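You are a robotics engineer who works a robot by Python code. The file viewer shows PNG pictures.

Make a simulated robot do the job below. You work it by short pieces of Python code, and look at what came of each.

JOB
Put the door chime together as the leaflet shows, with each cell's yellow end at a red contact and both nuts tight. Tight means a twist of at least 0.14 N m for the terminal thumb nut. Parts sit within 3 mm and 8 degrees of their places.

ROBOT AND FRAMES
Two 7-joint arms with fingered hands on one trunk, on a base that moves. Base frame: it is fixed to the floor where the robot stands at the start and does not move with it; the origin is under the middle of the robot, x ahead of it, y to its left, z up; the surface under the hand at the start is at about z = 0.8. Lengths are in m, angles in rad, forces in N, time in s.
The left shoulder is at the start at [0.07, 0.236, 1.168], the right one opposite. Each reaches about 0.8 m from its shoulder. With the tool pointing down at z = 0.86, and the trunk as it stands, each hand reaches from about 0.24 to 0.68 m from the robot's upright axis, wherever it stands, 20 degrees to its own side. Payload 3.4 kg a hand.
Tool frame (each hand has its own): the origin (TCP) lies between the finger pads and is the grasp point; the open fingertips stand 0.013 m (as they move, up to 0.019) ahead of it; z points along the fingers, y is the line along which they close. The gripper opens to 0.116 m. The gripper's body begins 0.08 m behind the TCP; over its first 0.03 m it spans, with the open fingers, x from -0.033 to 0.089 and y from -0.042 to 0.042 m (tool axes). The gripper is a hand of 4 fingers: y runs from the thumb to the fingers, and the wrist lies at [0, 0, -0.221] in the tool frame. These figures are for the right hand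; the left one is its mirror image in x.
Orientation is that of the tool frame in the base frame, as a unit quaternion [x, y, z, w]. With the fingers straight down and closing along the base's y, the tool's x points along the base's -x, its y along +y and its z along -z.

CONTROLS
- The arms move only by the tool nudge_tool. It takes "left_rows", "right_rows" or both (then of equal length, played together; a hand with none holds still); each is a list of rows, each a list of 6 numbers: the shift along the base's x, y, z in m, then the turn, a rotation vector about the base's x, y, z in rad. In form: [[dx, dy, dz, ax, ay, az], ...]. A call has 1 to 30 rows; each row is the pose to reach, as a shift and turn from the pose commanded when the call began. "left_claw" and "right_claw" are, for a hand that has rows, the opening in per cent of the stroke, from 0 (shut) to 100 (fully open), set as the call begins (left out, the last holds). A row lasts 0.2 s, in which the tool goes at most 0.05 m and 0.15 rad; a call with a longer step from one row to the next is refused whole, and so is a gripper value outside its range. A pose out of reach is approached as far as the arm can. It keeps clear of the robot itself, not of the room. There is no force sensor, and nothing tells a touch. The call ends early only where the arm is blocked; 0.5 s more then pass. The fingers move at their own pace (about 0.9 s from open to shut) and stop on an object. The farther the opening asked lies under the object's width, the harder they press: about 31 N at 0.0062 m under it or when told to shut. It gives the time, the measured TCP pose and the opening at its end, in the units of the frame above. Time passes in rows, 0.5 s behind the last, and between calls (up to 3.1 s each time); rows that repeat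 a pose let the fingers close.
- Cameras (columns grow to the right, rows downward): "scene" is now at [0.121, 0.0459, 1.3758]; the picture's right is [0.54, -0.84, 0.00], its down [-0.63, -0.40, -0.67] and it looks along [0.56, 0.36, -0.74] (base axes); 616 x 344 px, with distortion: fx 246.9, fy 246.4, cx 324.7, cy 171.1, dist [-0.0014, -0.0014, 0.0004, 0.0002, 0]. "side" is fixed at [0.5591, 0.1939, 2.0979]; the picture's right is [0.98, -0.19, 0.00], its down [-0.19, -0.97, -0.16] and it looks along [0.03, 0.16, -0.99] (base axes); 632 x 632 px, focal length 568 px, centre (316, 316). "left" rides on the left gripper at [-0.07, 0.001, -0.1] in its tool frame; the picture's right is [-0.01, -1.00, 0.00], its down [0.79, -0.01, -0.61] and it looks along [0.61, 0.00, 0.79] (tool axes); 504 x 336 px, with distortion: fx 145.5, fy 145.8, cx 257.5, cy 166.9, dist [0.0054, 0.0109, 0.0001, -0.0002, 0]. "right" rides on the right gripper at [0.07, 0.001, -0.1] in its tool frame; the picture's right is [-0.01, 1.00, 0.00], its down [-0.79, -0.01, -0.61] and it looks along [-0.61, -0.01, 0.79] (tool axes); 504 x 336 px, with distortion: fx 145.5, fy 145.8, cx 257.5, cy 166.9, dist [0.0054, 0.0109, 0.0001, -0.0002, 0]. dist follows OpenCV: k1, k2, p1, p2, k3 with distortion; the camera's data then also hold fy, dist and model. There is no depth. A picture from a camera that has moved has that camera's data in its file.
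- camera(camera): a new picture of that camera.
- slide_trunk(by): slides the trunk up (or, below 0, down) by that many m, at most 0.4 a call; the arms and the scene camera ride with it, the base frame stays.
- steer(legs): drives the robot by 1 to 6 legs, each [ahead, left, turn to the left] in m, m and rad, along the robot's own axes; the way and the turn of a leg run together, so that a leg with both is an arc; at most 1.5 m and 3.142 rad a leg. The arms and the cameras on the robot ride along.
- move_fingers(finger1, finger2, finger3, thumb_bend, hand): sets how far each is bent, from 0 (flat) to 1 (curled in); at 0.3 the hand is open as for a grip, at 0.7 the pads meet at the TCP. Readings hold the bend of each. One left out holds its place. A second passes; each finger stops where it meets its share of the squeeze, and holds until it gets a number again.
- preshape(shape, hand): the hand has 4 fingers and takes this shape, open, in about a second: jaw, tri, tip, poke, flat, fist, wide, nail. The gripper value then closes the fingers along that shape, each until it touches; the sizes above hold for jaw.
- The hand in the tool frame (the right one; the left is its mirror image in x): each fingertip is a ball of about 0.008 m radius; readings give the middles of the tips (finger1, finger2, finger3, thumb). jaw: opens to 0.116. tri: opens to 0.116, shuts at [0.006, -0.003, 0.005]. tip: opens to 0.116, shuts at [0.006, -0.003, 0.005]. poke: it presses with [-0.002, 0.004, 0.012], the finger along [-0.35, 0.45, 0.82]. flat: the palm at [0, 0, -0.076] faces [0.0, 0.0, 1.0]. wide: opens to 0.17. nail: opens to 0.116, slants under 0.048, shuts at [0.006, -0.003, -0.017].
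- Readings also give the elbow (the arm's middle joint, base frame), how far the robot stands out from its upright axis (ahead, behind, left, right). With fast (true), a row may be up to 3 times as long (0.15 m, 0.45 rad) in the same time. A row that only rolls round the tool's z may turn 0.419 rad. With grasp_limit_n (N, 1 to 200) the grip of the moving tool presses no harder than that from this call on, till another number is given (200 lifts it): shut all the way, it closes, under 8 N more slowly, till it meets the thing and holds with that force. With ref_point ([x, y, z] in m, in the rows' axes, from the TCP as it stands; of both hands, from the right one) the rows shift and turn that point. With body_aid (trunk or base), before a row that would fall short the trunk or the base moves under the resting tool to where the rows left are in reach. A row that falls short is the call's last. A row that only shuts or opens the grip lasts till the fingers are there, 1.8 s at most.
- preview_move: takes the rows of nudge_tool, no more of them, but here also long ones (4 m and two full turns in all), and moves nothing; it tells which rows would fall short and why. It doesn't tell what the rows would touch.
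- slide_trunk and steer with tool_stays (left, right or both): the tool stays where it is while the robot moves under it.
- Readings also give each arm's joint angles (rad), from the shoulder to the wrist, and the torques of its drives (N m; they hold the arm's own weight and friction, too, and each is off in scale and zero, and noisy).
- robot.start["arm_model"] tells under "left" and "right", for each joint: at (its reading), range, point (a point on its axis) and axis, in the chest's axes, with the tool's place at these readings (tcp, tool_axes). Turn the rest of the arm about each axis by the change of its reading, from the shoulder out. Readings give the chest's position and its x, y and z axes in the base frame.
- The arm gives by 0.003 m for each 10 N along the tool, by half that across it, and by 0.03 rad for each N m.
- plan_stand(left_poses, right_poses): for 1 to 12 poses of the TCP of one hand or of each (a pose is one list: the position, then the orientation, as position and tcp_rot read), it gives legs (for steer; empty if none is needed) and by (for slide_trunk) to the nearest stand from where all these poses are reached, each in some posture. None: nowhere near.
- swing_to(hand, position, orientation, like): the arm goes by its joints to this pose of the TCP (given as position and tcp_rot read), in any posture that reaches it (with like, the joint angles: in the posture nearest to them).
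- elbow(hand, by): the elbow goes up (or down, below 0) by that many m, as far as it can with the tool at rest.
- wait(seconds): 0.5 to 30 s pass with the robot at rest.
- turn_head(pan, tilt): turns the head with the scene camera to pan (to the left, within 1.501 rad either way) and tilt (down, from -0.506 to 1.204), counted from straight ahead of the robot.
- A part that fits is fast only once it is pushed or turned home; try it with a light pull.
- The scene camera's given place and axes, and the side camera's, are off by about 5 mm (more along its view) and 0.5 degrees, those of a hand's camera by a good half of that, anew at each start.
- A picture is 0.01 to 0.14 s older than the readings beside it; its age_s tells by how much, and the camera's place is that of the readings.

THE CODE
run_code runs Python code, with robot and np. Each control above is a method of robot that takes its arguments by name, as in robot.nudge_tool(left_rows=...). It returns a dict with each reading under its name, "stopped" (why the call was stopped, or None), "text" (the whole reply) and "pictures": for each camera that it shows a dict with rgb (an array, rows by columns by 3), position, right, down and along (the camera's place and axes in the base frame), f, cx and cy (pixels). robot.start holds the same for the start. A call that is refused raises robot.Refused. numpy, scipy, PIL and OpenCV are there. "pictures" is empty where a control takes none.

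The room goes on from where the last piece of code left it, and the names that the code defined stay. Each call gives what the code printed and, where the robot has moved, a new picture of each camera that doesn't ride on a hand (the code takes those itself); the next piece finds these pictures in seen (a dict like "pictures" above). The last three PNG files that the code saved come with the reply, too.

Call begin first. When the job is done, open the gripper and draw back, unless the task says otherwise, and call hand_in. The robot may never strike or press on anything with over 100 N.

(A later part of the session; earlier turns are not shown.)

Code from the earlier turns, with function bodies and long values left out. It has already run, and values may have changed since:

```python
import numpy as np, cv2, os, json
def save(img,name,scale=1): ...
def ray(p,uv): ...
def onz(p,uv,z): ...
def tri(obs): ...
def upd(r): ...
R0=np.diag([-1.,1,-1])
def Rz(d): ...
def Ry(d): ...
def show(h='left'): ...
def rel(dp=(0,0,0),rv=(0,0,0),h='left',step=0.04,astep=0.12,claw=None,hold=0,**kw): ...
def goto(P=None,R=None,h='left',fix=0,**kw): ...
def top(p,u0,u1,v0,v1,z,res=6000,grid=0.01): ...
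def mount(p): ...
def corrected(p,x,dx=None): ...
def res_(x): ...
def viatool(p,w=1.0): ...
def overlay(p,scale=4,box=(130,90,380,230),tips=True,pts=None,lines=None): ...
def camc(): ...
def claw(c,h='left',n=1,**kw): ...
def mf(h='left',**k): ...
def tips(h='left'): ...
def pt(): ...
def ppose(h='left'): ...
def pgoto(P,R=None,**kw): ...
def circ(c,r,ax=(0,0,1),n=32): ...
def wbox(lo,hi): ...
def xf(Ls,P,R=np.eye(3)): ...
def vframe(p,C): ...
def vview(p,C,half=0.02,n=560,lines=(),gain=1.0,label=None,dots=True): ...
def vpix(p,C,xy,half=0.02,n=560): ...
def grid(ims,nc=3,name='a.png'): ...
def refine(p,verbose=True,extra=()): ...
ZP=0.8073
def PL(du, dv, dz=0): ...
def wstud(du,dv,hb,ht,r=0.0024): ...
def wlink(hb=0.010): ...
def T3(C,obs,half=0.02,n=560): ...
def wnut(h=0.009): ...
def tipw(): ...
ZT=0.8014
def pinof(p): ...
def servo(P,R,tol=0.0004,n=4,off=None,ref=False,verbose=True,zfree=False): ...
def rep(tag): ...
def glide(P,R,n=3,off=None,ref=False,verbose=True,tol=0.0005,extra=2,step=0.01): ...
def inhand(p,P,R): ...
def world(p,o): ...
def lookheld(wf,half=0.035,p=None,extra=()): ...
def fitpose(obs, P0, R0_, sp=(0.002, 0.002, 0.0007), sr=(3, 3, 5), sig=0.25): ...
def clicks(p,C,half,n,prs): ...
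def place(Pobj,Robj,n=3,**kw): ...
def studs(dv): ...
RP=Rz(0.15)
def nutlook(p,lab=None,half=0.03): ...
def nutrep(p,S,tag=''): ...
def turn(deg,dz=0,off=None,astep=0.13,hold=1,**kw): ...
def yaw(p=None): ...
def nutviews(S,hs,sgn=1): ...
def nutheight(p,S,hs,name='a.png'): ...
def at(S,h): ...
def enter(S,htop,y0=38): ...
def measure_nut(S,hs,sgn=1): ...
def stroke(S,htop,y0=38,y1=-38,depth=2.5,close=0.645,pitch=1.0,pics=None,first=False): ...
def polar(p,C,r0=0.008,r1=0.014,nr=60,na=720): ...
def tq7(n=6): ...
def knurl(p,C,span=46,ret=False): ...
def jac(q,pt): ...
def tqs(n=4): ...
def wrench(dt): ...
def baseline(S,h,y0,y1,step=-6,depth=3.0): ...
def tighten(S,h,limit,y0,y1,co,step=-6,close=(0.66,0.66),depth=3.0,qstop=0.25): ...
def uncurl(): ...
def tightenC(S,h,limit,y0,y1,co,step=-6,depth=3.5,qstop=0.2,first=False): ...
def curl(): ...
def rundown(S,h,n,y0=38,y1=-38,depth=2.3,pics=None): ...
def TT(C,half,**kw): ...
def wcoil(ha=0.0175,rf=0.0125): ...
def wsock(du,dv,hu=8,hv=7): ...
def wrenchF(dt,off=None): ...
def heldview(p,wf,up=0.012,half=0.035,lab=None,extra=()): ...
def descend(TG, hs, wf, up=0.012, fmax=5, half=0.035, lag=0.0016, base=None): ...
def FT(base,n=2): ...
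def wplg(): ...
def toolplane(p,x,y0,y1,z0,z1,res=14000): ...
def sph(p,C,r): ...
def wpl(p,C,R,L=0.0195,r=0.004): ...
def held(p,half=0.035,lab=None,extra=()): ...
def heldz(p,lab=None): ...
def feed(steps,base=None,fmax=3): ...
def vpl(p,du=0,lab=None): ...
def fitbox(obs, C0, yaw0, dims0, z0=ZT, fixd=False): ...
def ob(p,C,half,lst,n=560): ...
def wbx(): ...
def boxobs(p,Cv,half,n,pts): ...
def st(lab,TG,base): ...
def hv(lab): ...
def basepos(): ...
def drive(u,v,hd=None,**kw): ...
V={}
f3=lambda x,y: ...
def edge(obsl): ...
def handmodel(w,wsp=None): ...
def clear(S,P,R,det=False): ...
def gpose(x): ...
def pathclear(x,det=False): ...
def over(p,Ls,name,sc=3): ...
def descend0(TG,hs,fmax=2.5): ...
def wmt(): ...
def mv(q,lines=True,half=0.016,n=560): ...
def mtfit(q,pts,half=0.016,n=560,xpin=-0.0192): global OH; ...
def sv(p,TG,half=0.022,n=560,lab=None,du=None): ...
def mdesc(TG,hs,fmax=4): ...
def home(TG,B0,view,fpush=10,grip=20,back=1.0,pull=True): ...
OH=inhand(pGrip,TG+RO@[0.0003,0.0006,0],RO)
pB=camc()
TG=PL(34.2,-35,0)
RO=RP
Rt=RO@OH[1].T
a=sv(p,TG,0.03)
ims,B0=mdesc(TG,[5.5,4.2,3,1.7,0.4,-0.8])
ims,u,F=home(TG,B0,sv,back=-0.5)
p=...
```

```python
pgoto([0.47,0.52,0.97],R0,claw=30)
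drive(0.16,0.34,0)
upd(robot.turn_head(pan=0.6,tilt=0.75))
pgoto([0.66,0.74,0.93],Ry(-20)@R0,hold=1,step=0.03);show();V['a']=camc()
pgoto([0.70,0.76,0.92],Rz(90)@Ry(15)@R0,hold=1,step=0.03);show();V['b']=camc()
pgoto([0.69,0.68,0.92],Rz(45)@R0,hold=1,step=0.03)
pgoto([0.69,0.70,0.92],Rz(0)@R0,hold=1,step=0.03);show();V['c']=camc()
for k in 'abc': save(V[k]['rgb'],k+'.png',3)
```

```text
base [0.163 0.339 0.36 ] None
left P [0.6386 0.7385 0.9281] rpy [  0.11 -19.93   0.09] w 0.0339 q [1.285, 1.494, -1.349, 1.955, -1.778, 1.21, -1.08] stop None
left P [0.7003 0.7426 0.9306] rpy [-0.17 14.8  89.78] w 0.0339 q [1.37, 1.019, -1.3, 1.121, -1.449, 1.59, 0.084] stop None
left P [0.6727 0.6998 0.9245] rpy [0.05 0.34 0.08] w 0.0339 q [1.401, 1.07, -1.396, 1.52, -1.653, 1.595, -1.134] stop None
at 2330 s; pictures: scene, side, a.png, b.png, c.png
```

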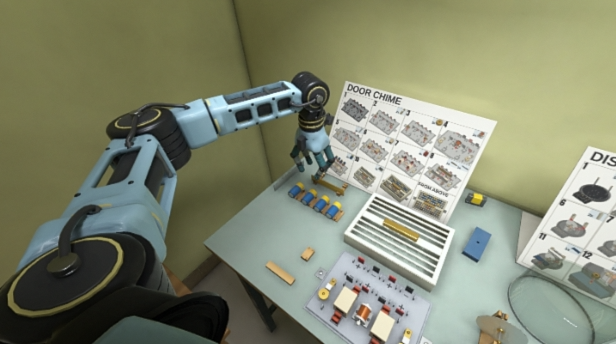

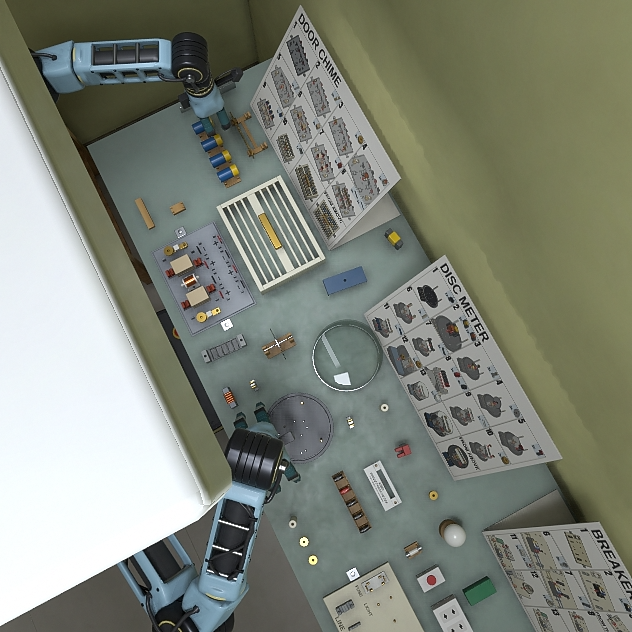

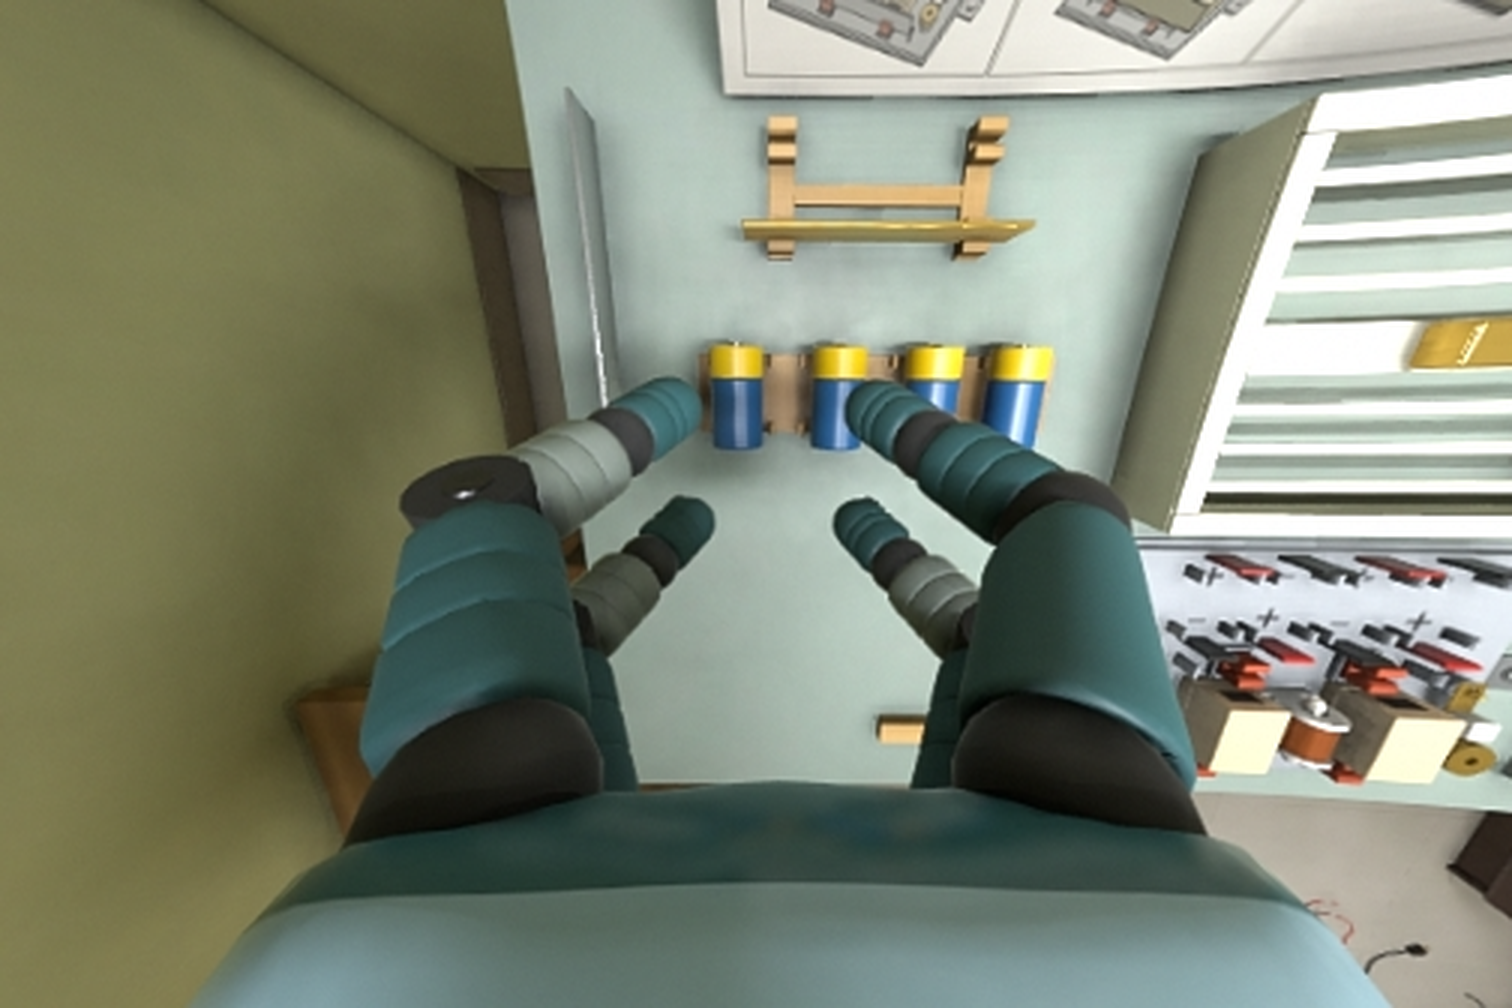

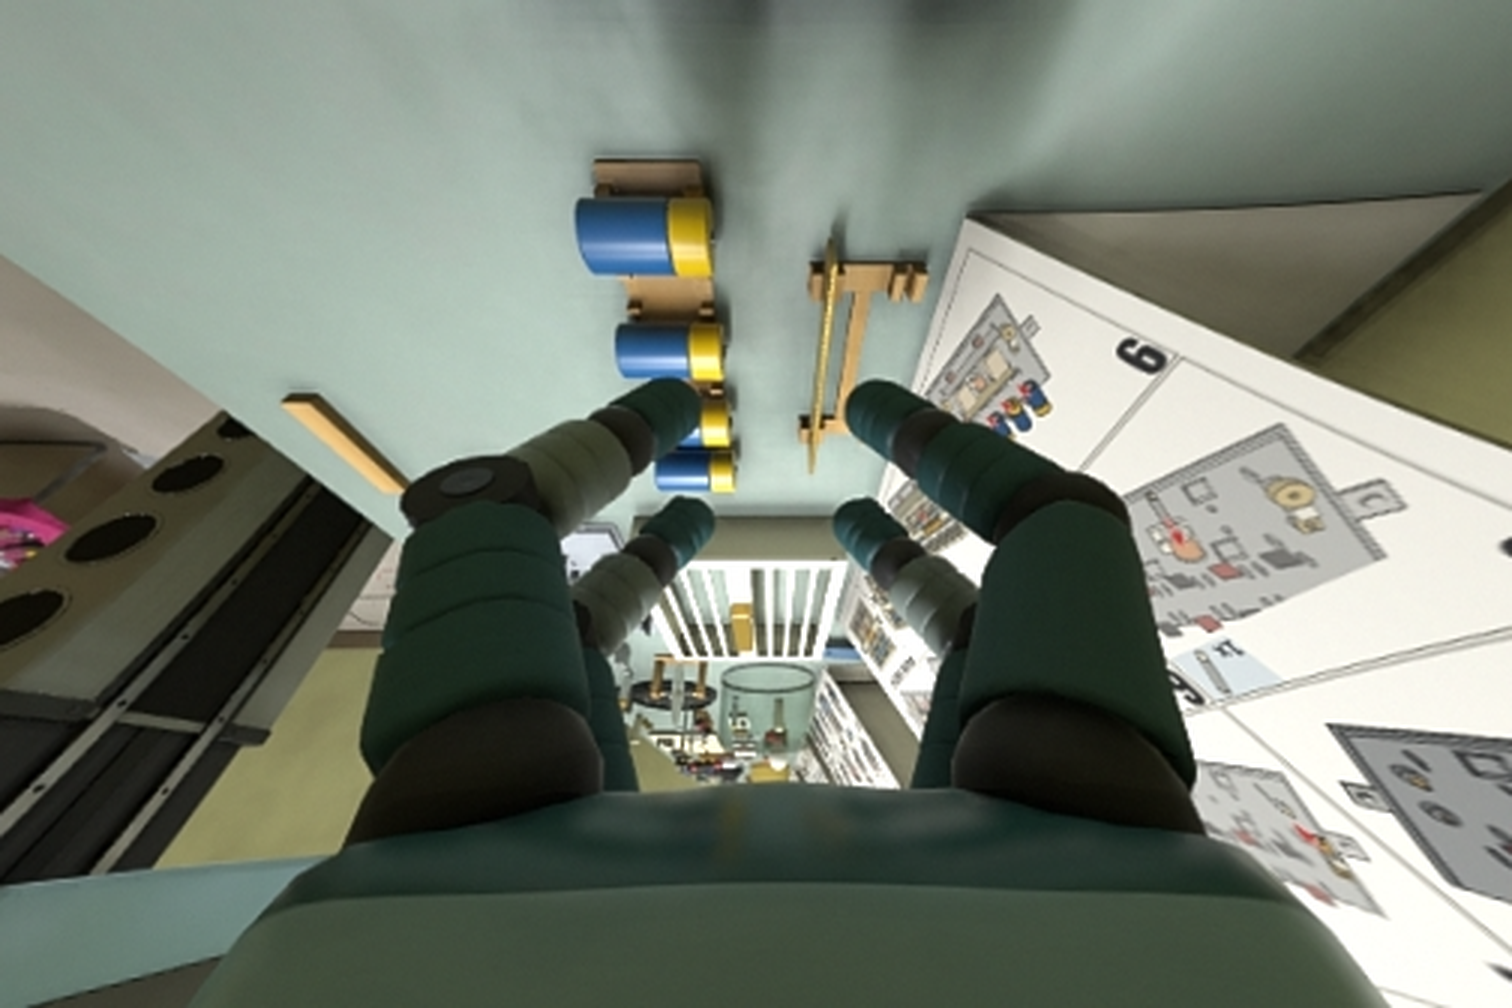

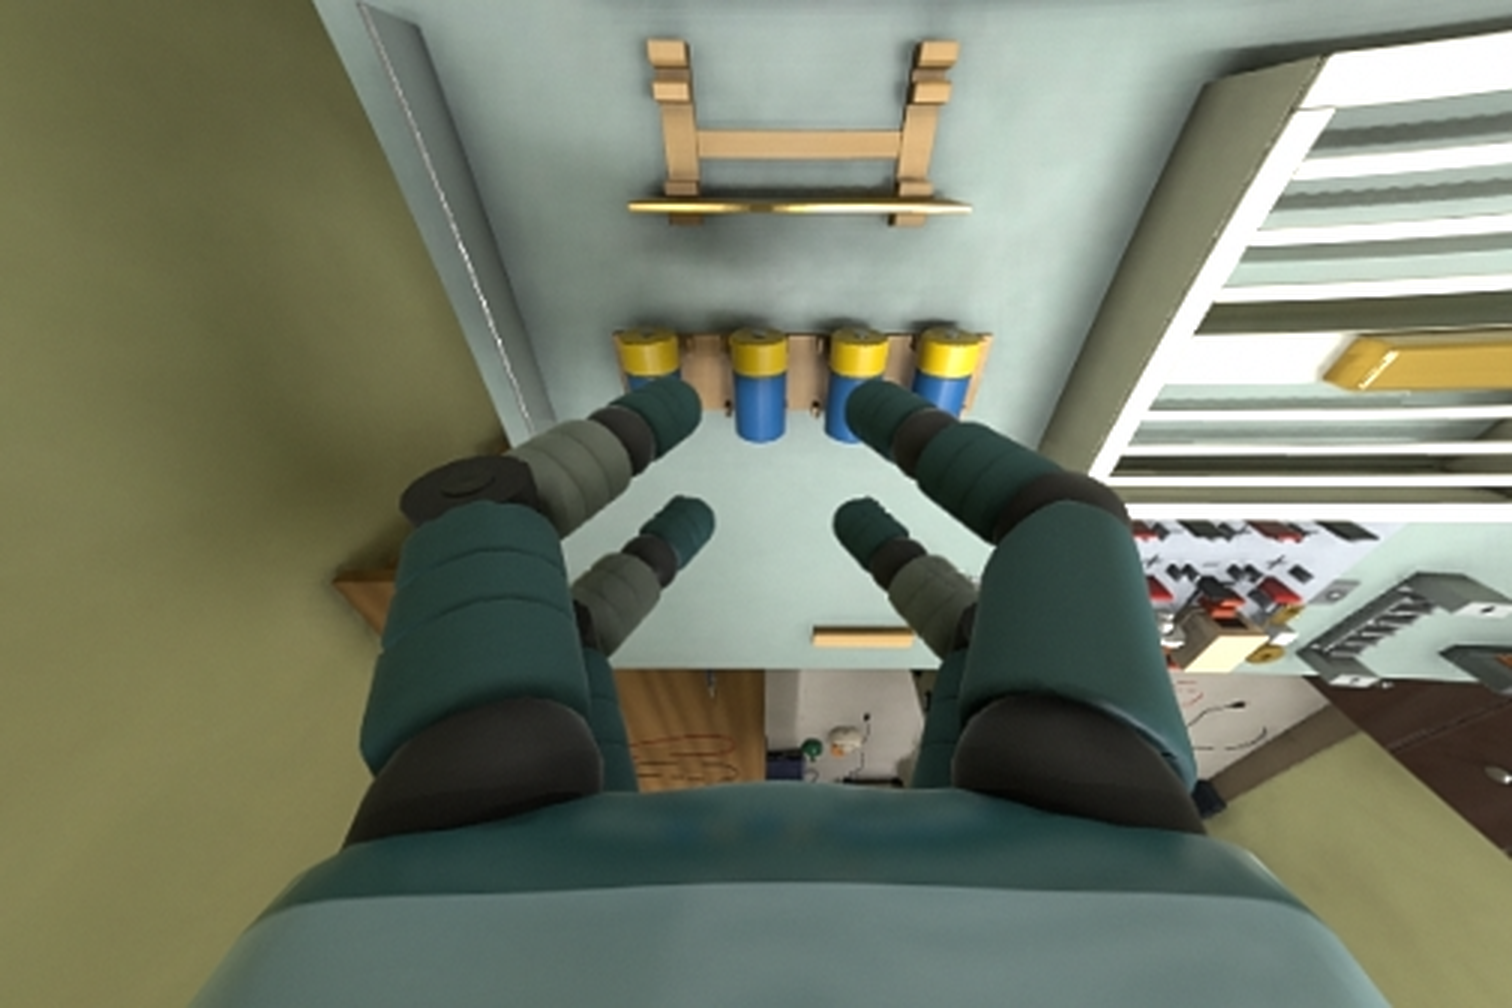

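```python
a,b,c=V['a'],V['b'],V['c']
print(tri([(a,f3(742,228)),(c,f3(628,207)),(b,f3(831,262))]))
print(tri([(a,f3(1035,225)),(c,f3(971,208)),(b,f3(812,472))]))
print('steel far top',tri([(a,f3(567,88)),(c,f3(360,3))]),'far bottom',onz(a,f3(594,122),ZT),onz(c,f3(420,27),ZT))
E1=np.array([0.7235,0.745,0.822]);E2=np.array([0.7235,0.625,0.822]);E3=np.array([0.77,0.82,0.815])
grid([vview(q,E,0.025,n=500,gain=1.2) for E in(E1,E2,E3) for q in (a,b,c)],3)
```

```text
(array([0.7237, 0.7526, 0.8256]), [[-0.2, -0.8], [0.7, 1.0], [0.1, -0.4]])
(array([0.7256, 0.6262, 0.8243]), [[-0.1, -0.3], [0.2, -0.2], [-0.3, -0.0]])
steel far top (array([0.7701, 0.8216, 0.8226]), [[-0.2, -0.2], [0.4, 0.3]]) far bottom [0.7684 0.8193 0.8014] [0.7697 0.8187 0.8014]
at 2330 s; pictures: a.png
```

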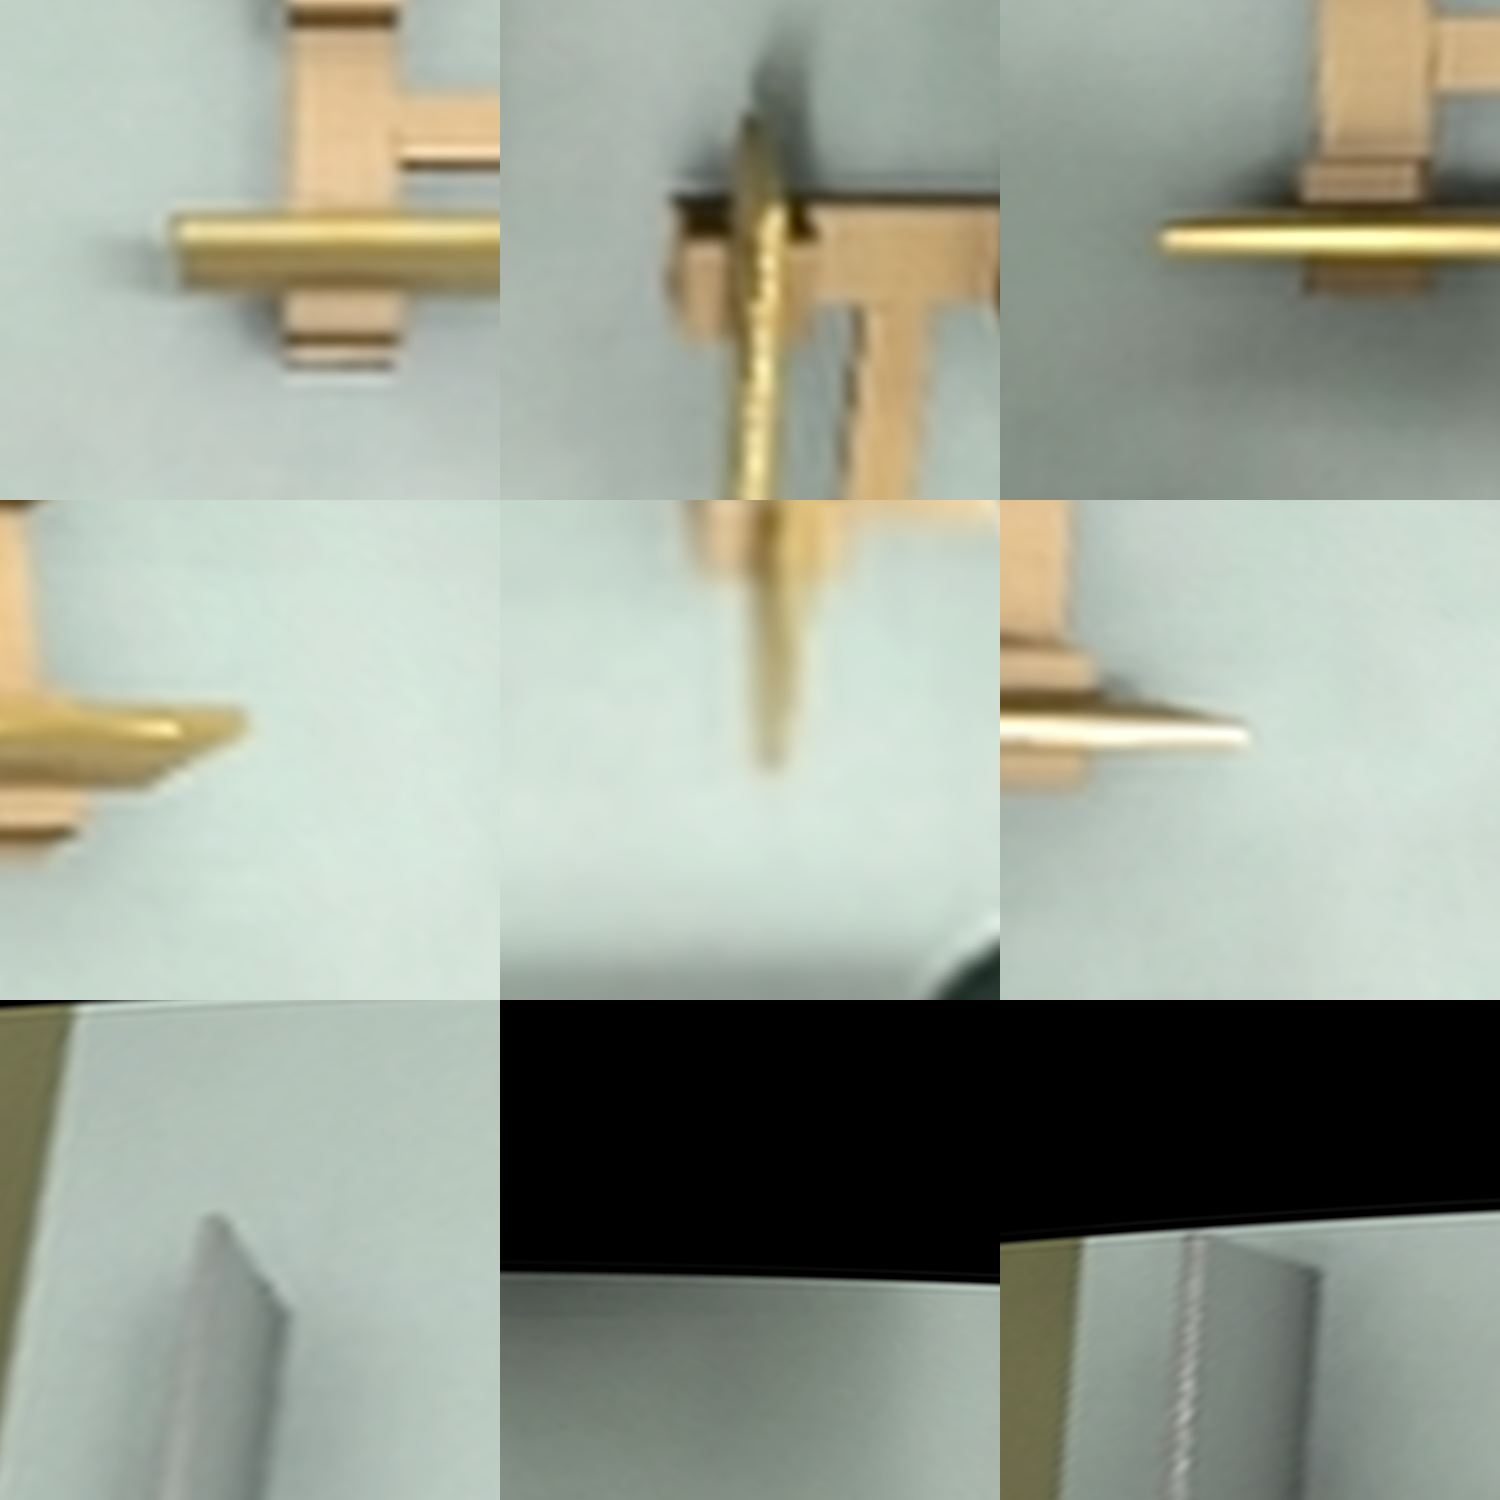

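```python
TIP0=np.array([0,0,0.005])
def wbar(L,H=0.022,t=0.003): return wbox([-t/2,-L/2,0],[t/2,L/2,H])
BB=np.array([0.7247,0.6893,0.8045]);RBB=Rz(0.5);LB=0.126
RH=Rz(-90)@RBB@R0
goto(BB+[0,0,0.09],Rz(-45)@R0,claw=16)
goto(BB+[0,0,0.075],RH);show()
p=glide(BB+[0,0,0.045],RH,n=2,off=TIP0);V['d']=p
Ea=BB+[0,-0.058,0.011];Eb=BB+[0,0.058,0.011]
grid([vview(q,E,0.02,n=500,lines=xf(wbar(LB),BB,RBB),gain=1.2) for E in(Ea,Eb) for q in (a,c,p)],3);save(p['rgb'],'b.png',2)
```

```text
left P [0.7235 0.6906 0.8795] rpy [ -0.09  -0.07 -89.19] w 0.0182 q [1.363, 0.855, -1.436, 1.203, -1.688, 1.499, -2.791] stop None
glide: meas-target [-0.11  0.41 -1.04] est [-0.04  0.16 -0.42] rot [ 0.26 -0.24 -0.23] n 4
at 2337 s; pictures: scene, side, a.png, b.png
```

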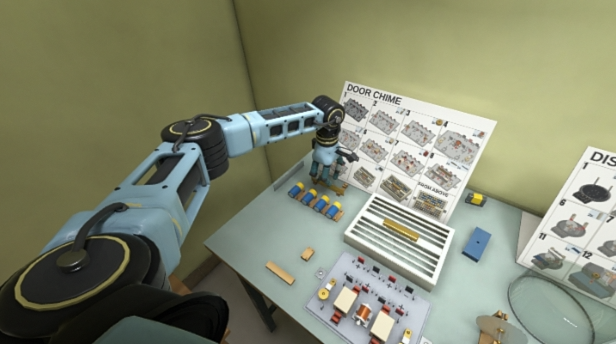

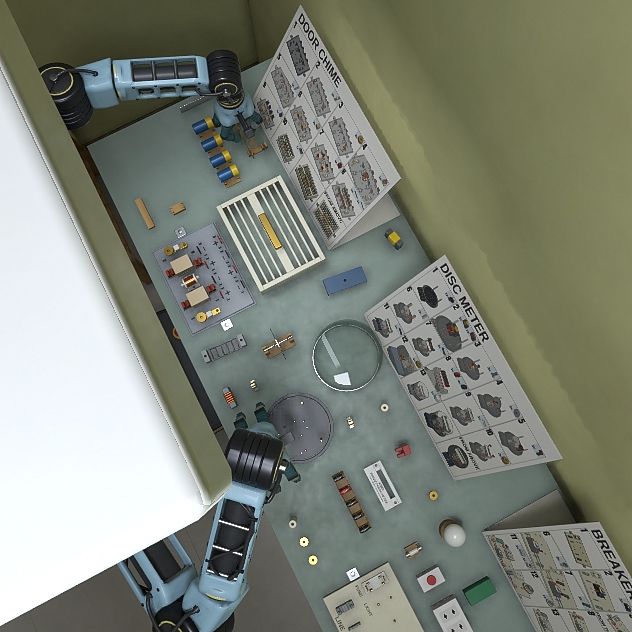

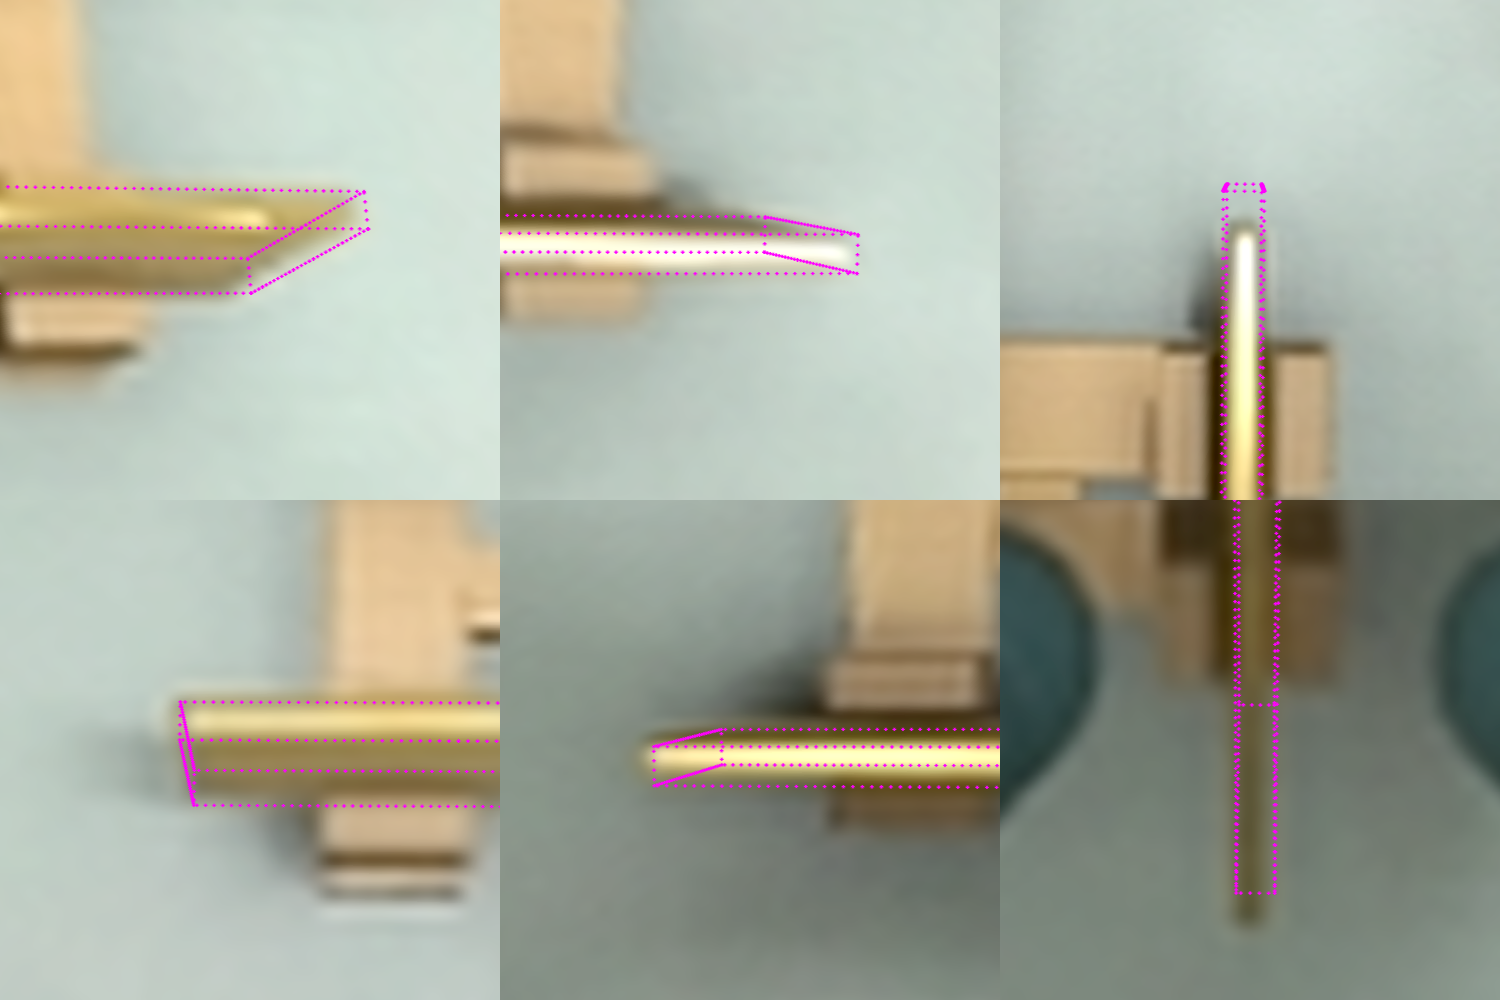

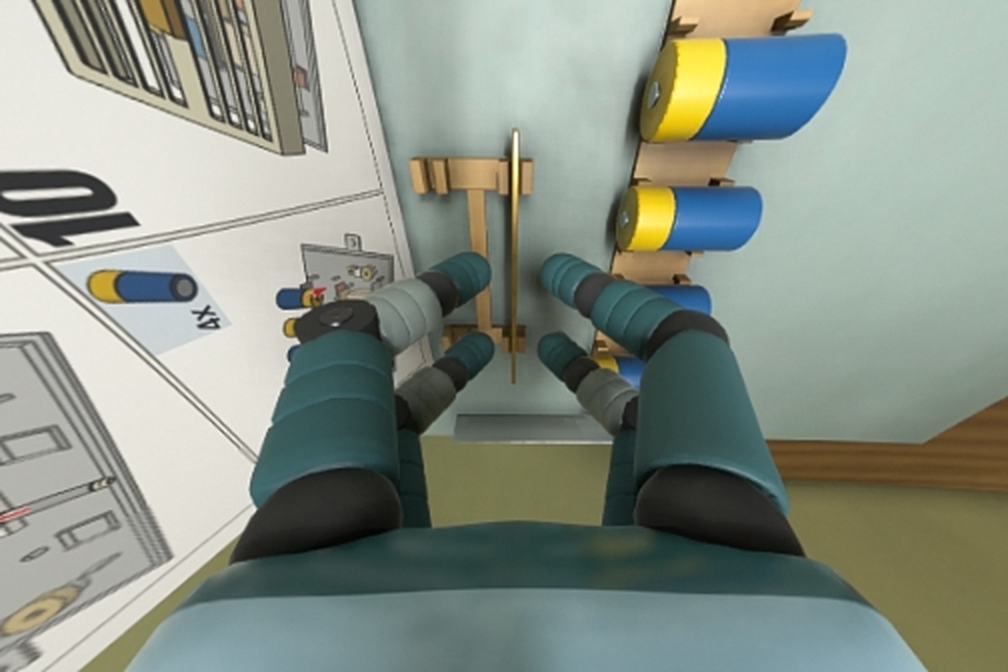

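```python
X1=T3(Ea,[(a,(353,208)),(c,(855,254)),(p,(1244,220))],0.02,500)
X2=T3(Eb,[(a,(163,720)),(c,(643,765)),(p,(1249,931))],0.02,500)
print(np.linalg.norm(X2-X1),(X1+X2)/2)
# bottom corner of the -v end, on the vertical through X1
uv=vpix(a,Ea,(240,277),0.02,500);r_=ray(a,uv)[0];t=(X1[1]-a['position'][1])/r_[1];print(a['position']+t*r_)
# stops on the plate
pT=V['top'];save(np.hstack([top(pT,0.48,0.51,v0,v0+0.03,ZP,res=18000) for v0 in(0.47,0.34)]),'a.png')
```

```text
[0.7251 0.628  0.8286] [[0.4, -0.3], [-0.7, 0.3], [0.1, -0.6]]
[0.7242 0.7531 0.8292] [[0.2, -0.6], [-0.6, 0.3], [0.4, -0.4]]
0.12505452820771848 [0.7246 0.6906 0.8289]
[0.7246 0.628  0.8064]
at 2337 s; pictures: a.png
```

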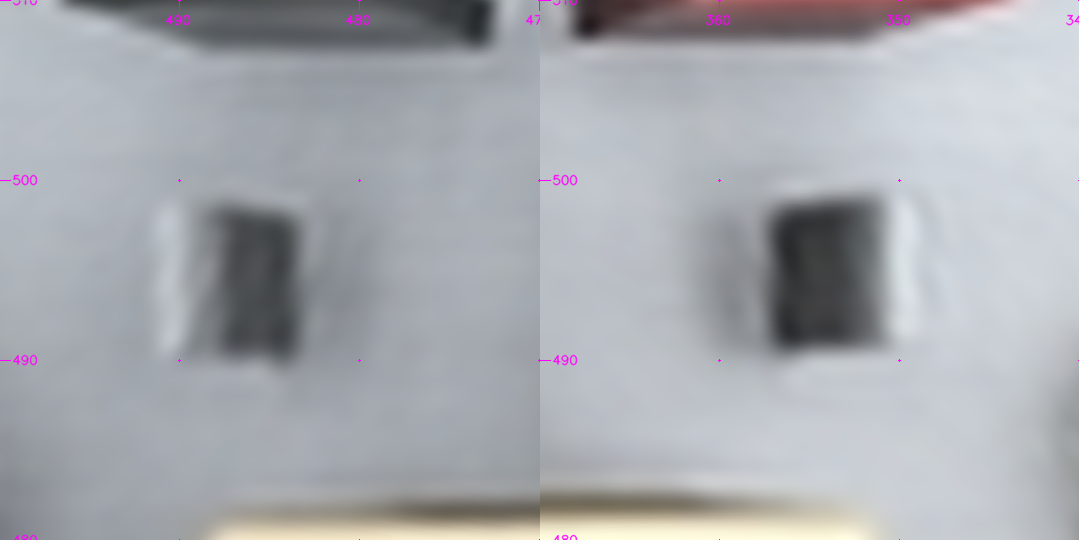

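```python
BB=np.array([0.7246,0.6906,0.807]);RBB=Rz(0.4);LB=0.125
RH=Rz(-90)@RBB@R0
p=glide(BB+[0,0,0.0170],RH,n=4,off=TIP0);V['e']=p
def barv(p,C,R,L,half=0.016,n=420,lines=True):
    W=xf(wbar(L),C,R) if lines else []
    s=1 if (p['position']-C)@R[:,1]>0 else -1
    return [vview(p,C+R@[0,s*k,0.018],half,n=n,lines=W,gain=1.3) for k in(L/2-0.004,0.019,-0.019,-L/2+0.008)]
ims=barv(p,BB,RBB,LB)
claw(0,n=6,grasp_limit_n=14);upd(robot.wait(seconds=0.5));pt()
pGrip=camc();ims+=barv(pGrip,BB,RBB,LB);OH=inhand(pGrip,BB,RBB)
grid(ims,4)
```

```text
glide: meas-target [ 0.36 -0.52  0.47] est [ 0.14 -0.21  0.19] rot [-0.14 -0.09  0.24] n 5
0.0001 [0.71, 0.71, 0.71, 0.7] [[-19.6, 6.2, 4.5], [19.5, 6.5, 3.8], [19.2, -6.5, 4.4], [-19.2, -7.2, 4.3]]
at 2343 s; pictures: scene, side, a.png
```

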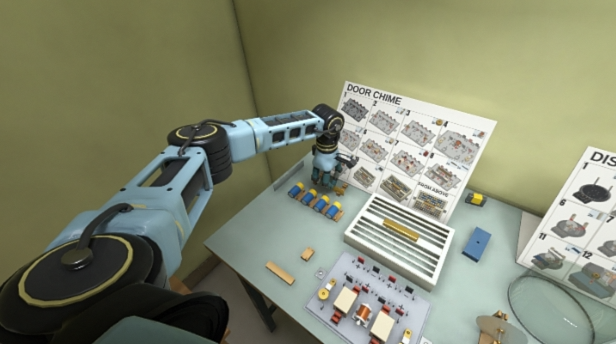

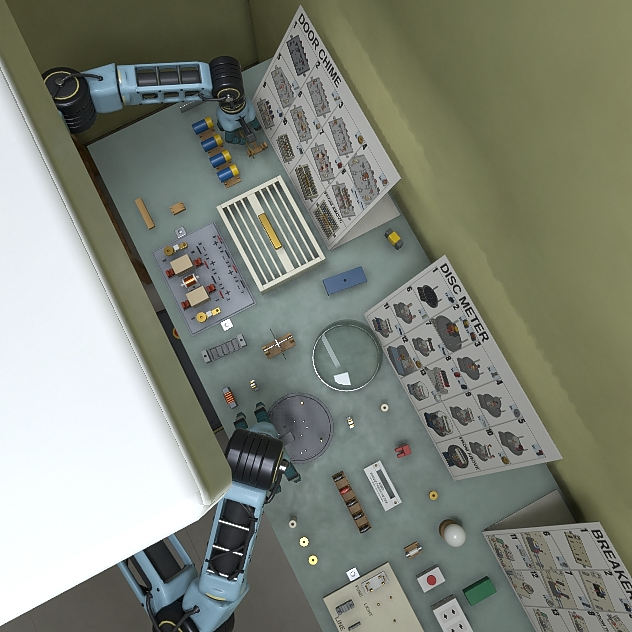

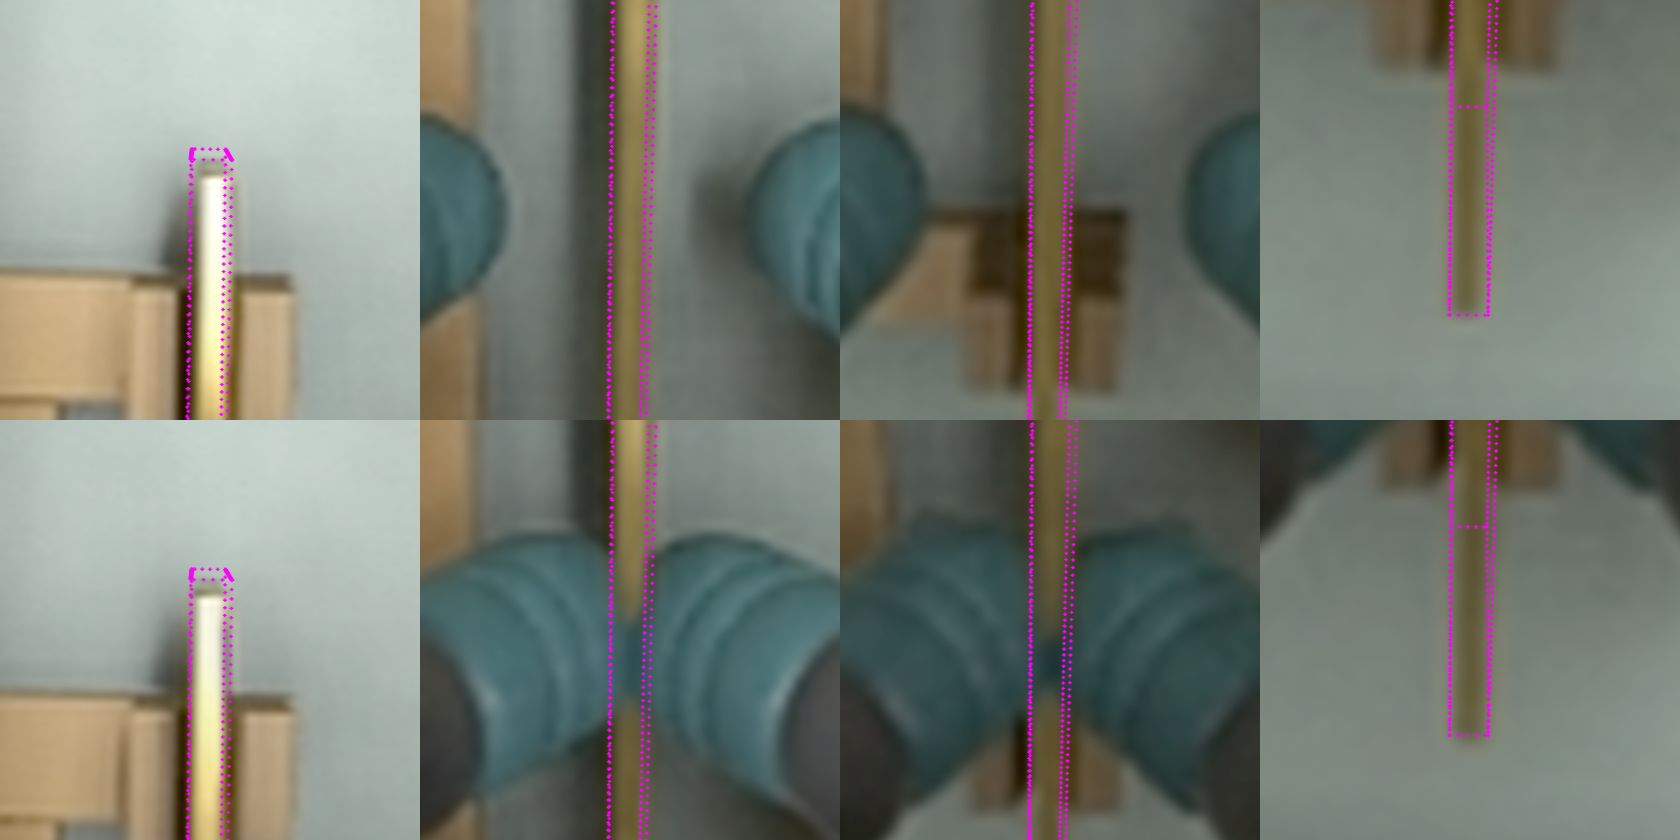

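```python
OH=inhand(pGrip,BB+[0,0.0009,0],RBB)
rel([0,0,0.004],step=0.002,hold=1);pA=camc();pt()
ims=barv(pA,*world(pA,OH),LB)
rel([0,0,0.006],step=0.002,hold=1);upd(robot.wait(seconds=2));pB=camc();pt()
ims+=barv(pB,*world(pB,OH),LB)
grid(ims,4)
```

```text
0.0001 [0.71, 0.71, 0.71, 0.7] [[-19.6, 6.2, 4.5], [19.5, 6.5, 3.8], [19.2, -6.5, 4.4], [-19.2, -7.2, 4.3]]
0.0001 [0.71, 0.71, 0.71, 0.7] [[-19.6, 6.2, 4.5], [19.5, 6.5, 3.8], [19.2, -6.5, 4.4], [-18.1, -6.5, 4.3]]
at 2347 s; pictures: scene, side, a.png
```

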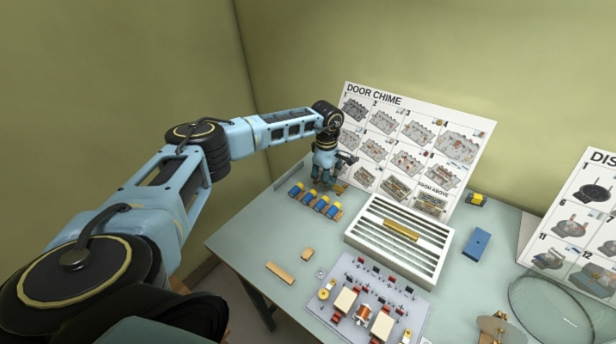

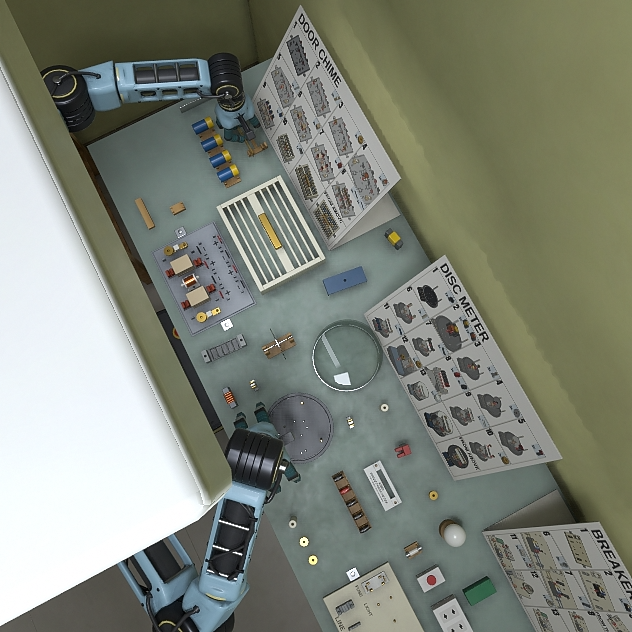

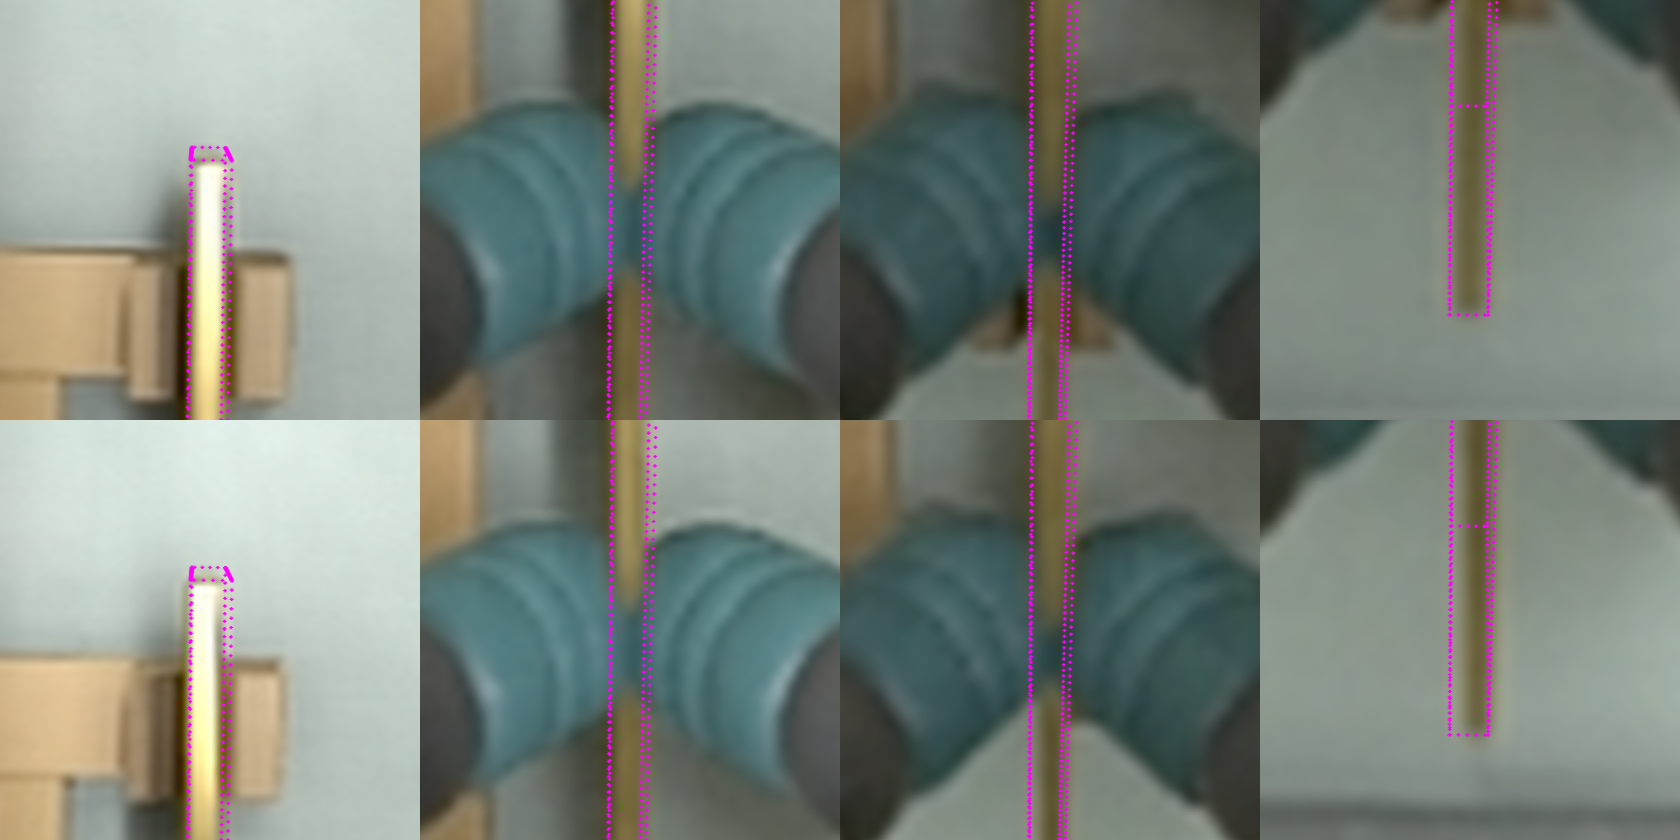

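```python
import inspect
show()
print(OH)
```

```text
left P [0.7254 0.692  0.8382] rpy [  0.07  -0.09 -89.45] w 0.0001 q [1.297, 0.824, -1.452, 1.145, -1.705, 1.415, -2.815] stop None
(array([ 0.0015, -0.0006,  0.0223]), array([[-0.0027,  1.    , -0.0029],
       [ 1.    ,  0.0027,  0.0017],
       [ 0.0017, -0.0029, -1.    ]]))
at 2347 s; pictures: none, as the robot has not moved
```

```python
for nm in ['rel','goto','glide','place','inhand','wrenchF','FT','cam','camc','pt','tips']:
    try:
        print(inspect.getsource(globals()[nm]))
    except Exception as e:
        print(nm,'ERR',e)
rel([0,0,0.065],step=0.01,hold=1)
show()
p=camc()
C,Rr=world(p,OH);print(C.round(4))
save(grid(barv(p,C,Rr,LB),2) if 'grid' in globals() else None,'a.png')
```

```text
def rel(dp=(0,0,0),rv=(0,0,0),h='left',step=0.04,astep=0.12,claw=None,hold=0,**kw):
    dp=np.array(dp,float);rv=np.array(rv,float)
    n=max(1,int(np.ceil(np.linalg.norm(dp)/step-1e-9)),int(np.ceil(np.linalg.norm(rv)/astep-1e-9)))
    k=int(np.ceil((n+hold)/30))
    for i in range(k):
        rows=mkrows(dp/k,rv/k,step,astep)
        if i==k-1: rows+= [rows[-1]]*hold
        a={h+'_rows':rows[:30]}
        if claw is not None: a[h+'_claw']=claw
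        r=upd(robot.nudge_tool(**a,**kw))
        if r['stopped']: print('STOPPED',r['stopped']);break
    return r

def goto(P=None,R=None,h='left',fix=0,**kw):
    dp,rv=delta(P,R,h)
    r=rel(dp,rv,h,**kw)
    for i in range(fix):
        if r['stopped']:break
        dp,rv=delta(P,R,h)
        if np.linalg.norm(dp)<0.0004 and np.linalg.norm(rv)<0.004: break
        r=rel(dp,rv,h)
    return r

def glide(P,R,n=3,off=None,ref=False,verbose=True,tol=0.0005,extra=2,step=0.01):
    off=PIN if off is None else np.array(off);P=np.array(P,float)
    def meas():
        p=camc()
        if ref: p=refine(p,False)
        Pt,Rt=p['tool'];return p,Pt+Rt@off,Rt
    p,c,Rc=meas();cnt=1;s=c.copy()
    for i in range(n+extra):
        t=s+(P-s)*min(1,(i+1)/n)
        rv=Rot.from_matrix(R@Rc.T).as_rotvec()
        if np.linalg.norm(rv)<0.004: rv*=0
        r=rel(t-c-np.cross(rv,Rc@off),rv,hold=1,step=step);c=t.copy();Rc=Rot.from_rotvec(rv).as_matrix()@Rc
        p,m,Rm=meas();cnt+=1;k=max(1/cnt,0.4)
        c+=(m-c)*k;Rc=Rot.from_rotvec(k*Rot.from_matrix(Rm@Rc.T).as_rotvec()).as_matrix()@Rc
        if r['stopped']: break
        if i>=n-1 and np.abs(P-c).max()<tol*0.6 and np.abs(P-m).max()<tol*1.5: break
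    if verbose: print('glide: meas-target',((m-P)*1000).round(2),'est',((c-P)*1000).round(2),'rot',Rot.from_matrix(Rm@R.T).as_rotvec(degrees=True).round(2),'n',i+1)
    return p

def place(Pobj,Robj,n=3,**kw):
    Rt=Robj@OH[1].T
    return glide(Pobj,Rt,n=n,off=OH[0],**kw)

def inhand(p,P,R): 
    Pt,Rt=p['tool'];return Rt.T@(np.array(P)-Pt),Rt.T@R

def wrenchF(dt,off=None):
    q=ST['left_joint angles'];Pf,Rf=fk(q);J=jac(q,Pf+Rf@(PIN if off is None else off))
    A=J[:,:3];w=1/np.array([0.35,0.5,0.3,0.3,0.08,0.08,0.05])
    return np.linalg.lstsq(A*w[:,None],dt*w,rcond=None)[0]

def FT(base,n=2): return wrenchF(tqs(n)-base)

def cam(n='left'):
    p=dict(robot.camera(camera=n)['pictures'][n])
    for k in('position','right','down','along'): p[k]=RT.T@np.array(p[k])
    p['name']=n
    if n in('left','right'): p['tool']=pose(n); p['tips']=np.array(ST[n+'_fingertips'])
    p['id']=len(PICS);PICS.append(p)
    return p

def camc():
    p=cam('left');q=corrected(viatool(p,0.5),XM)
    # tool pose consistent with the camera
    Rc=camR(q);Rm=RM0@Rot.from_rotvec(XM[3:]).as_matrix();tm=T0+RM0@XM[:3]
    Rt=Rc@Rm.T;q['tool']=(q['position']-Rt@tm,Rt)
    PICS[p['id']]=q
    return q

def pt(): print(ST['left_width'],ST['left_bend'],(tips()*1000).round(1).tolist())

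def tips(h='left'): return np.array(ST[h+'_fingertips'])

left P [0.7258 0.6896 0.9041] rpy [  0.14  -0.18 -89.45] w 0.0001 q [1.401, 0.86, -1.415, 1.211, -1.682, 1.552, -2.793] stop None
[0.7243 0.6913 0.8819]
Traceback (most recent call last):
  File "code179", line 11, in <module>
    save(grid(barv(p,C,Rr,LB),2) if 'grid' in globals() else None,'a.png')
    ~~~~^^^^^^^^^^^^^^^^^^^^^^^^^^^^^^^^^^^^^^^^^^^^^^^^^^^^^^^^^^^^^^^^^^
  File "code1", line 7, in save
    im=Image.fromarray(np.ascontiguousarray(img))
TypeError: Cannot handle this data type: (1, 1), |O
at 2349 s; pictures: scene, side, a.png
```

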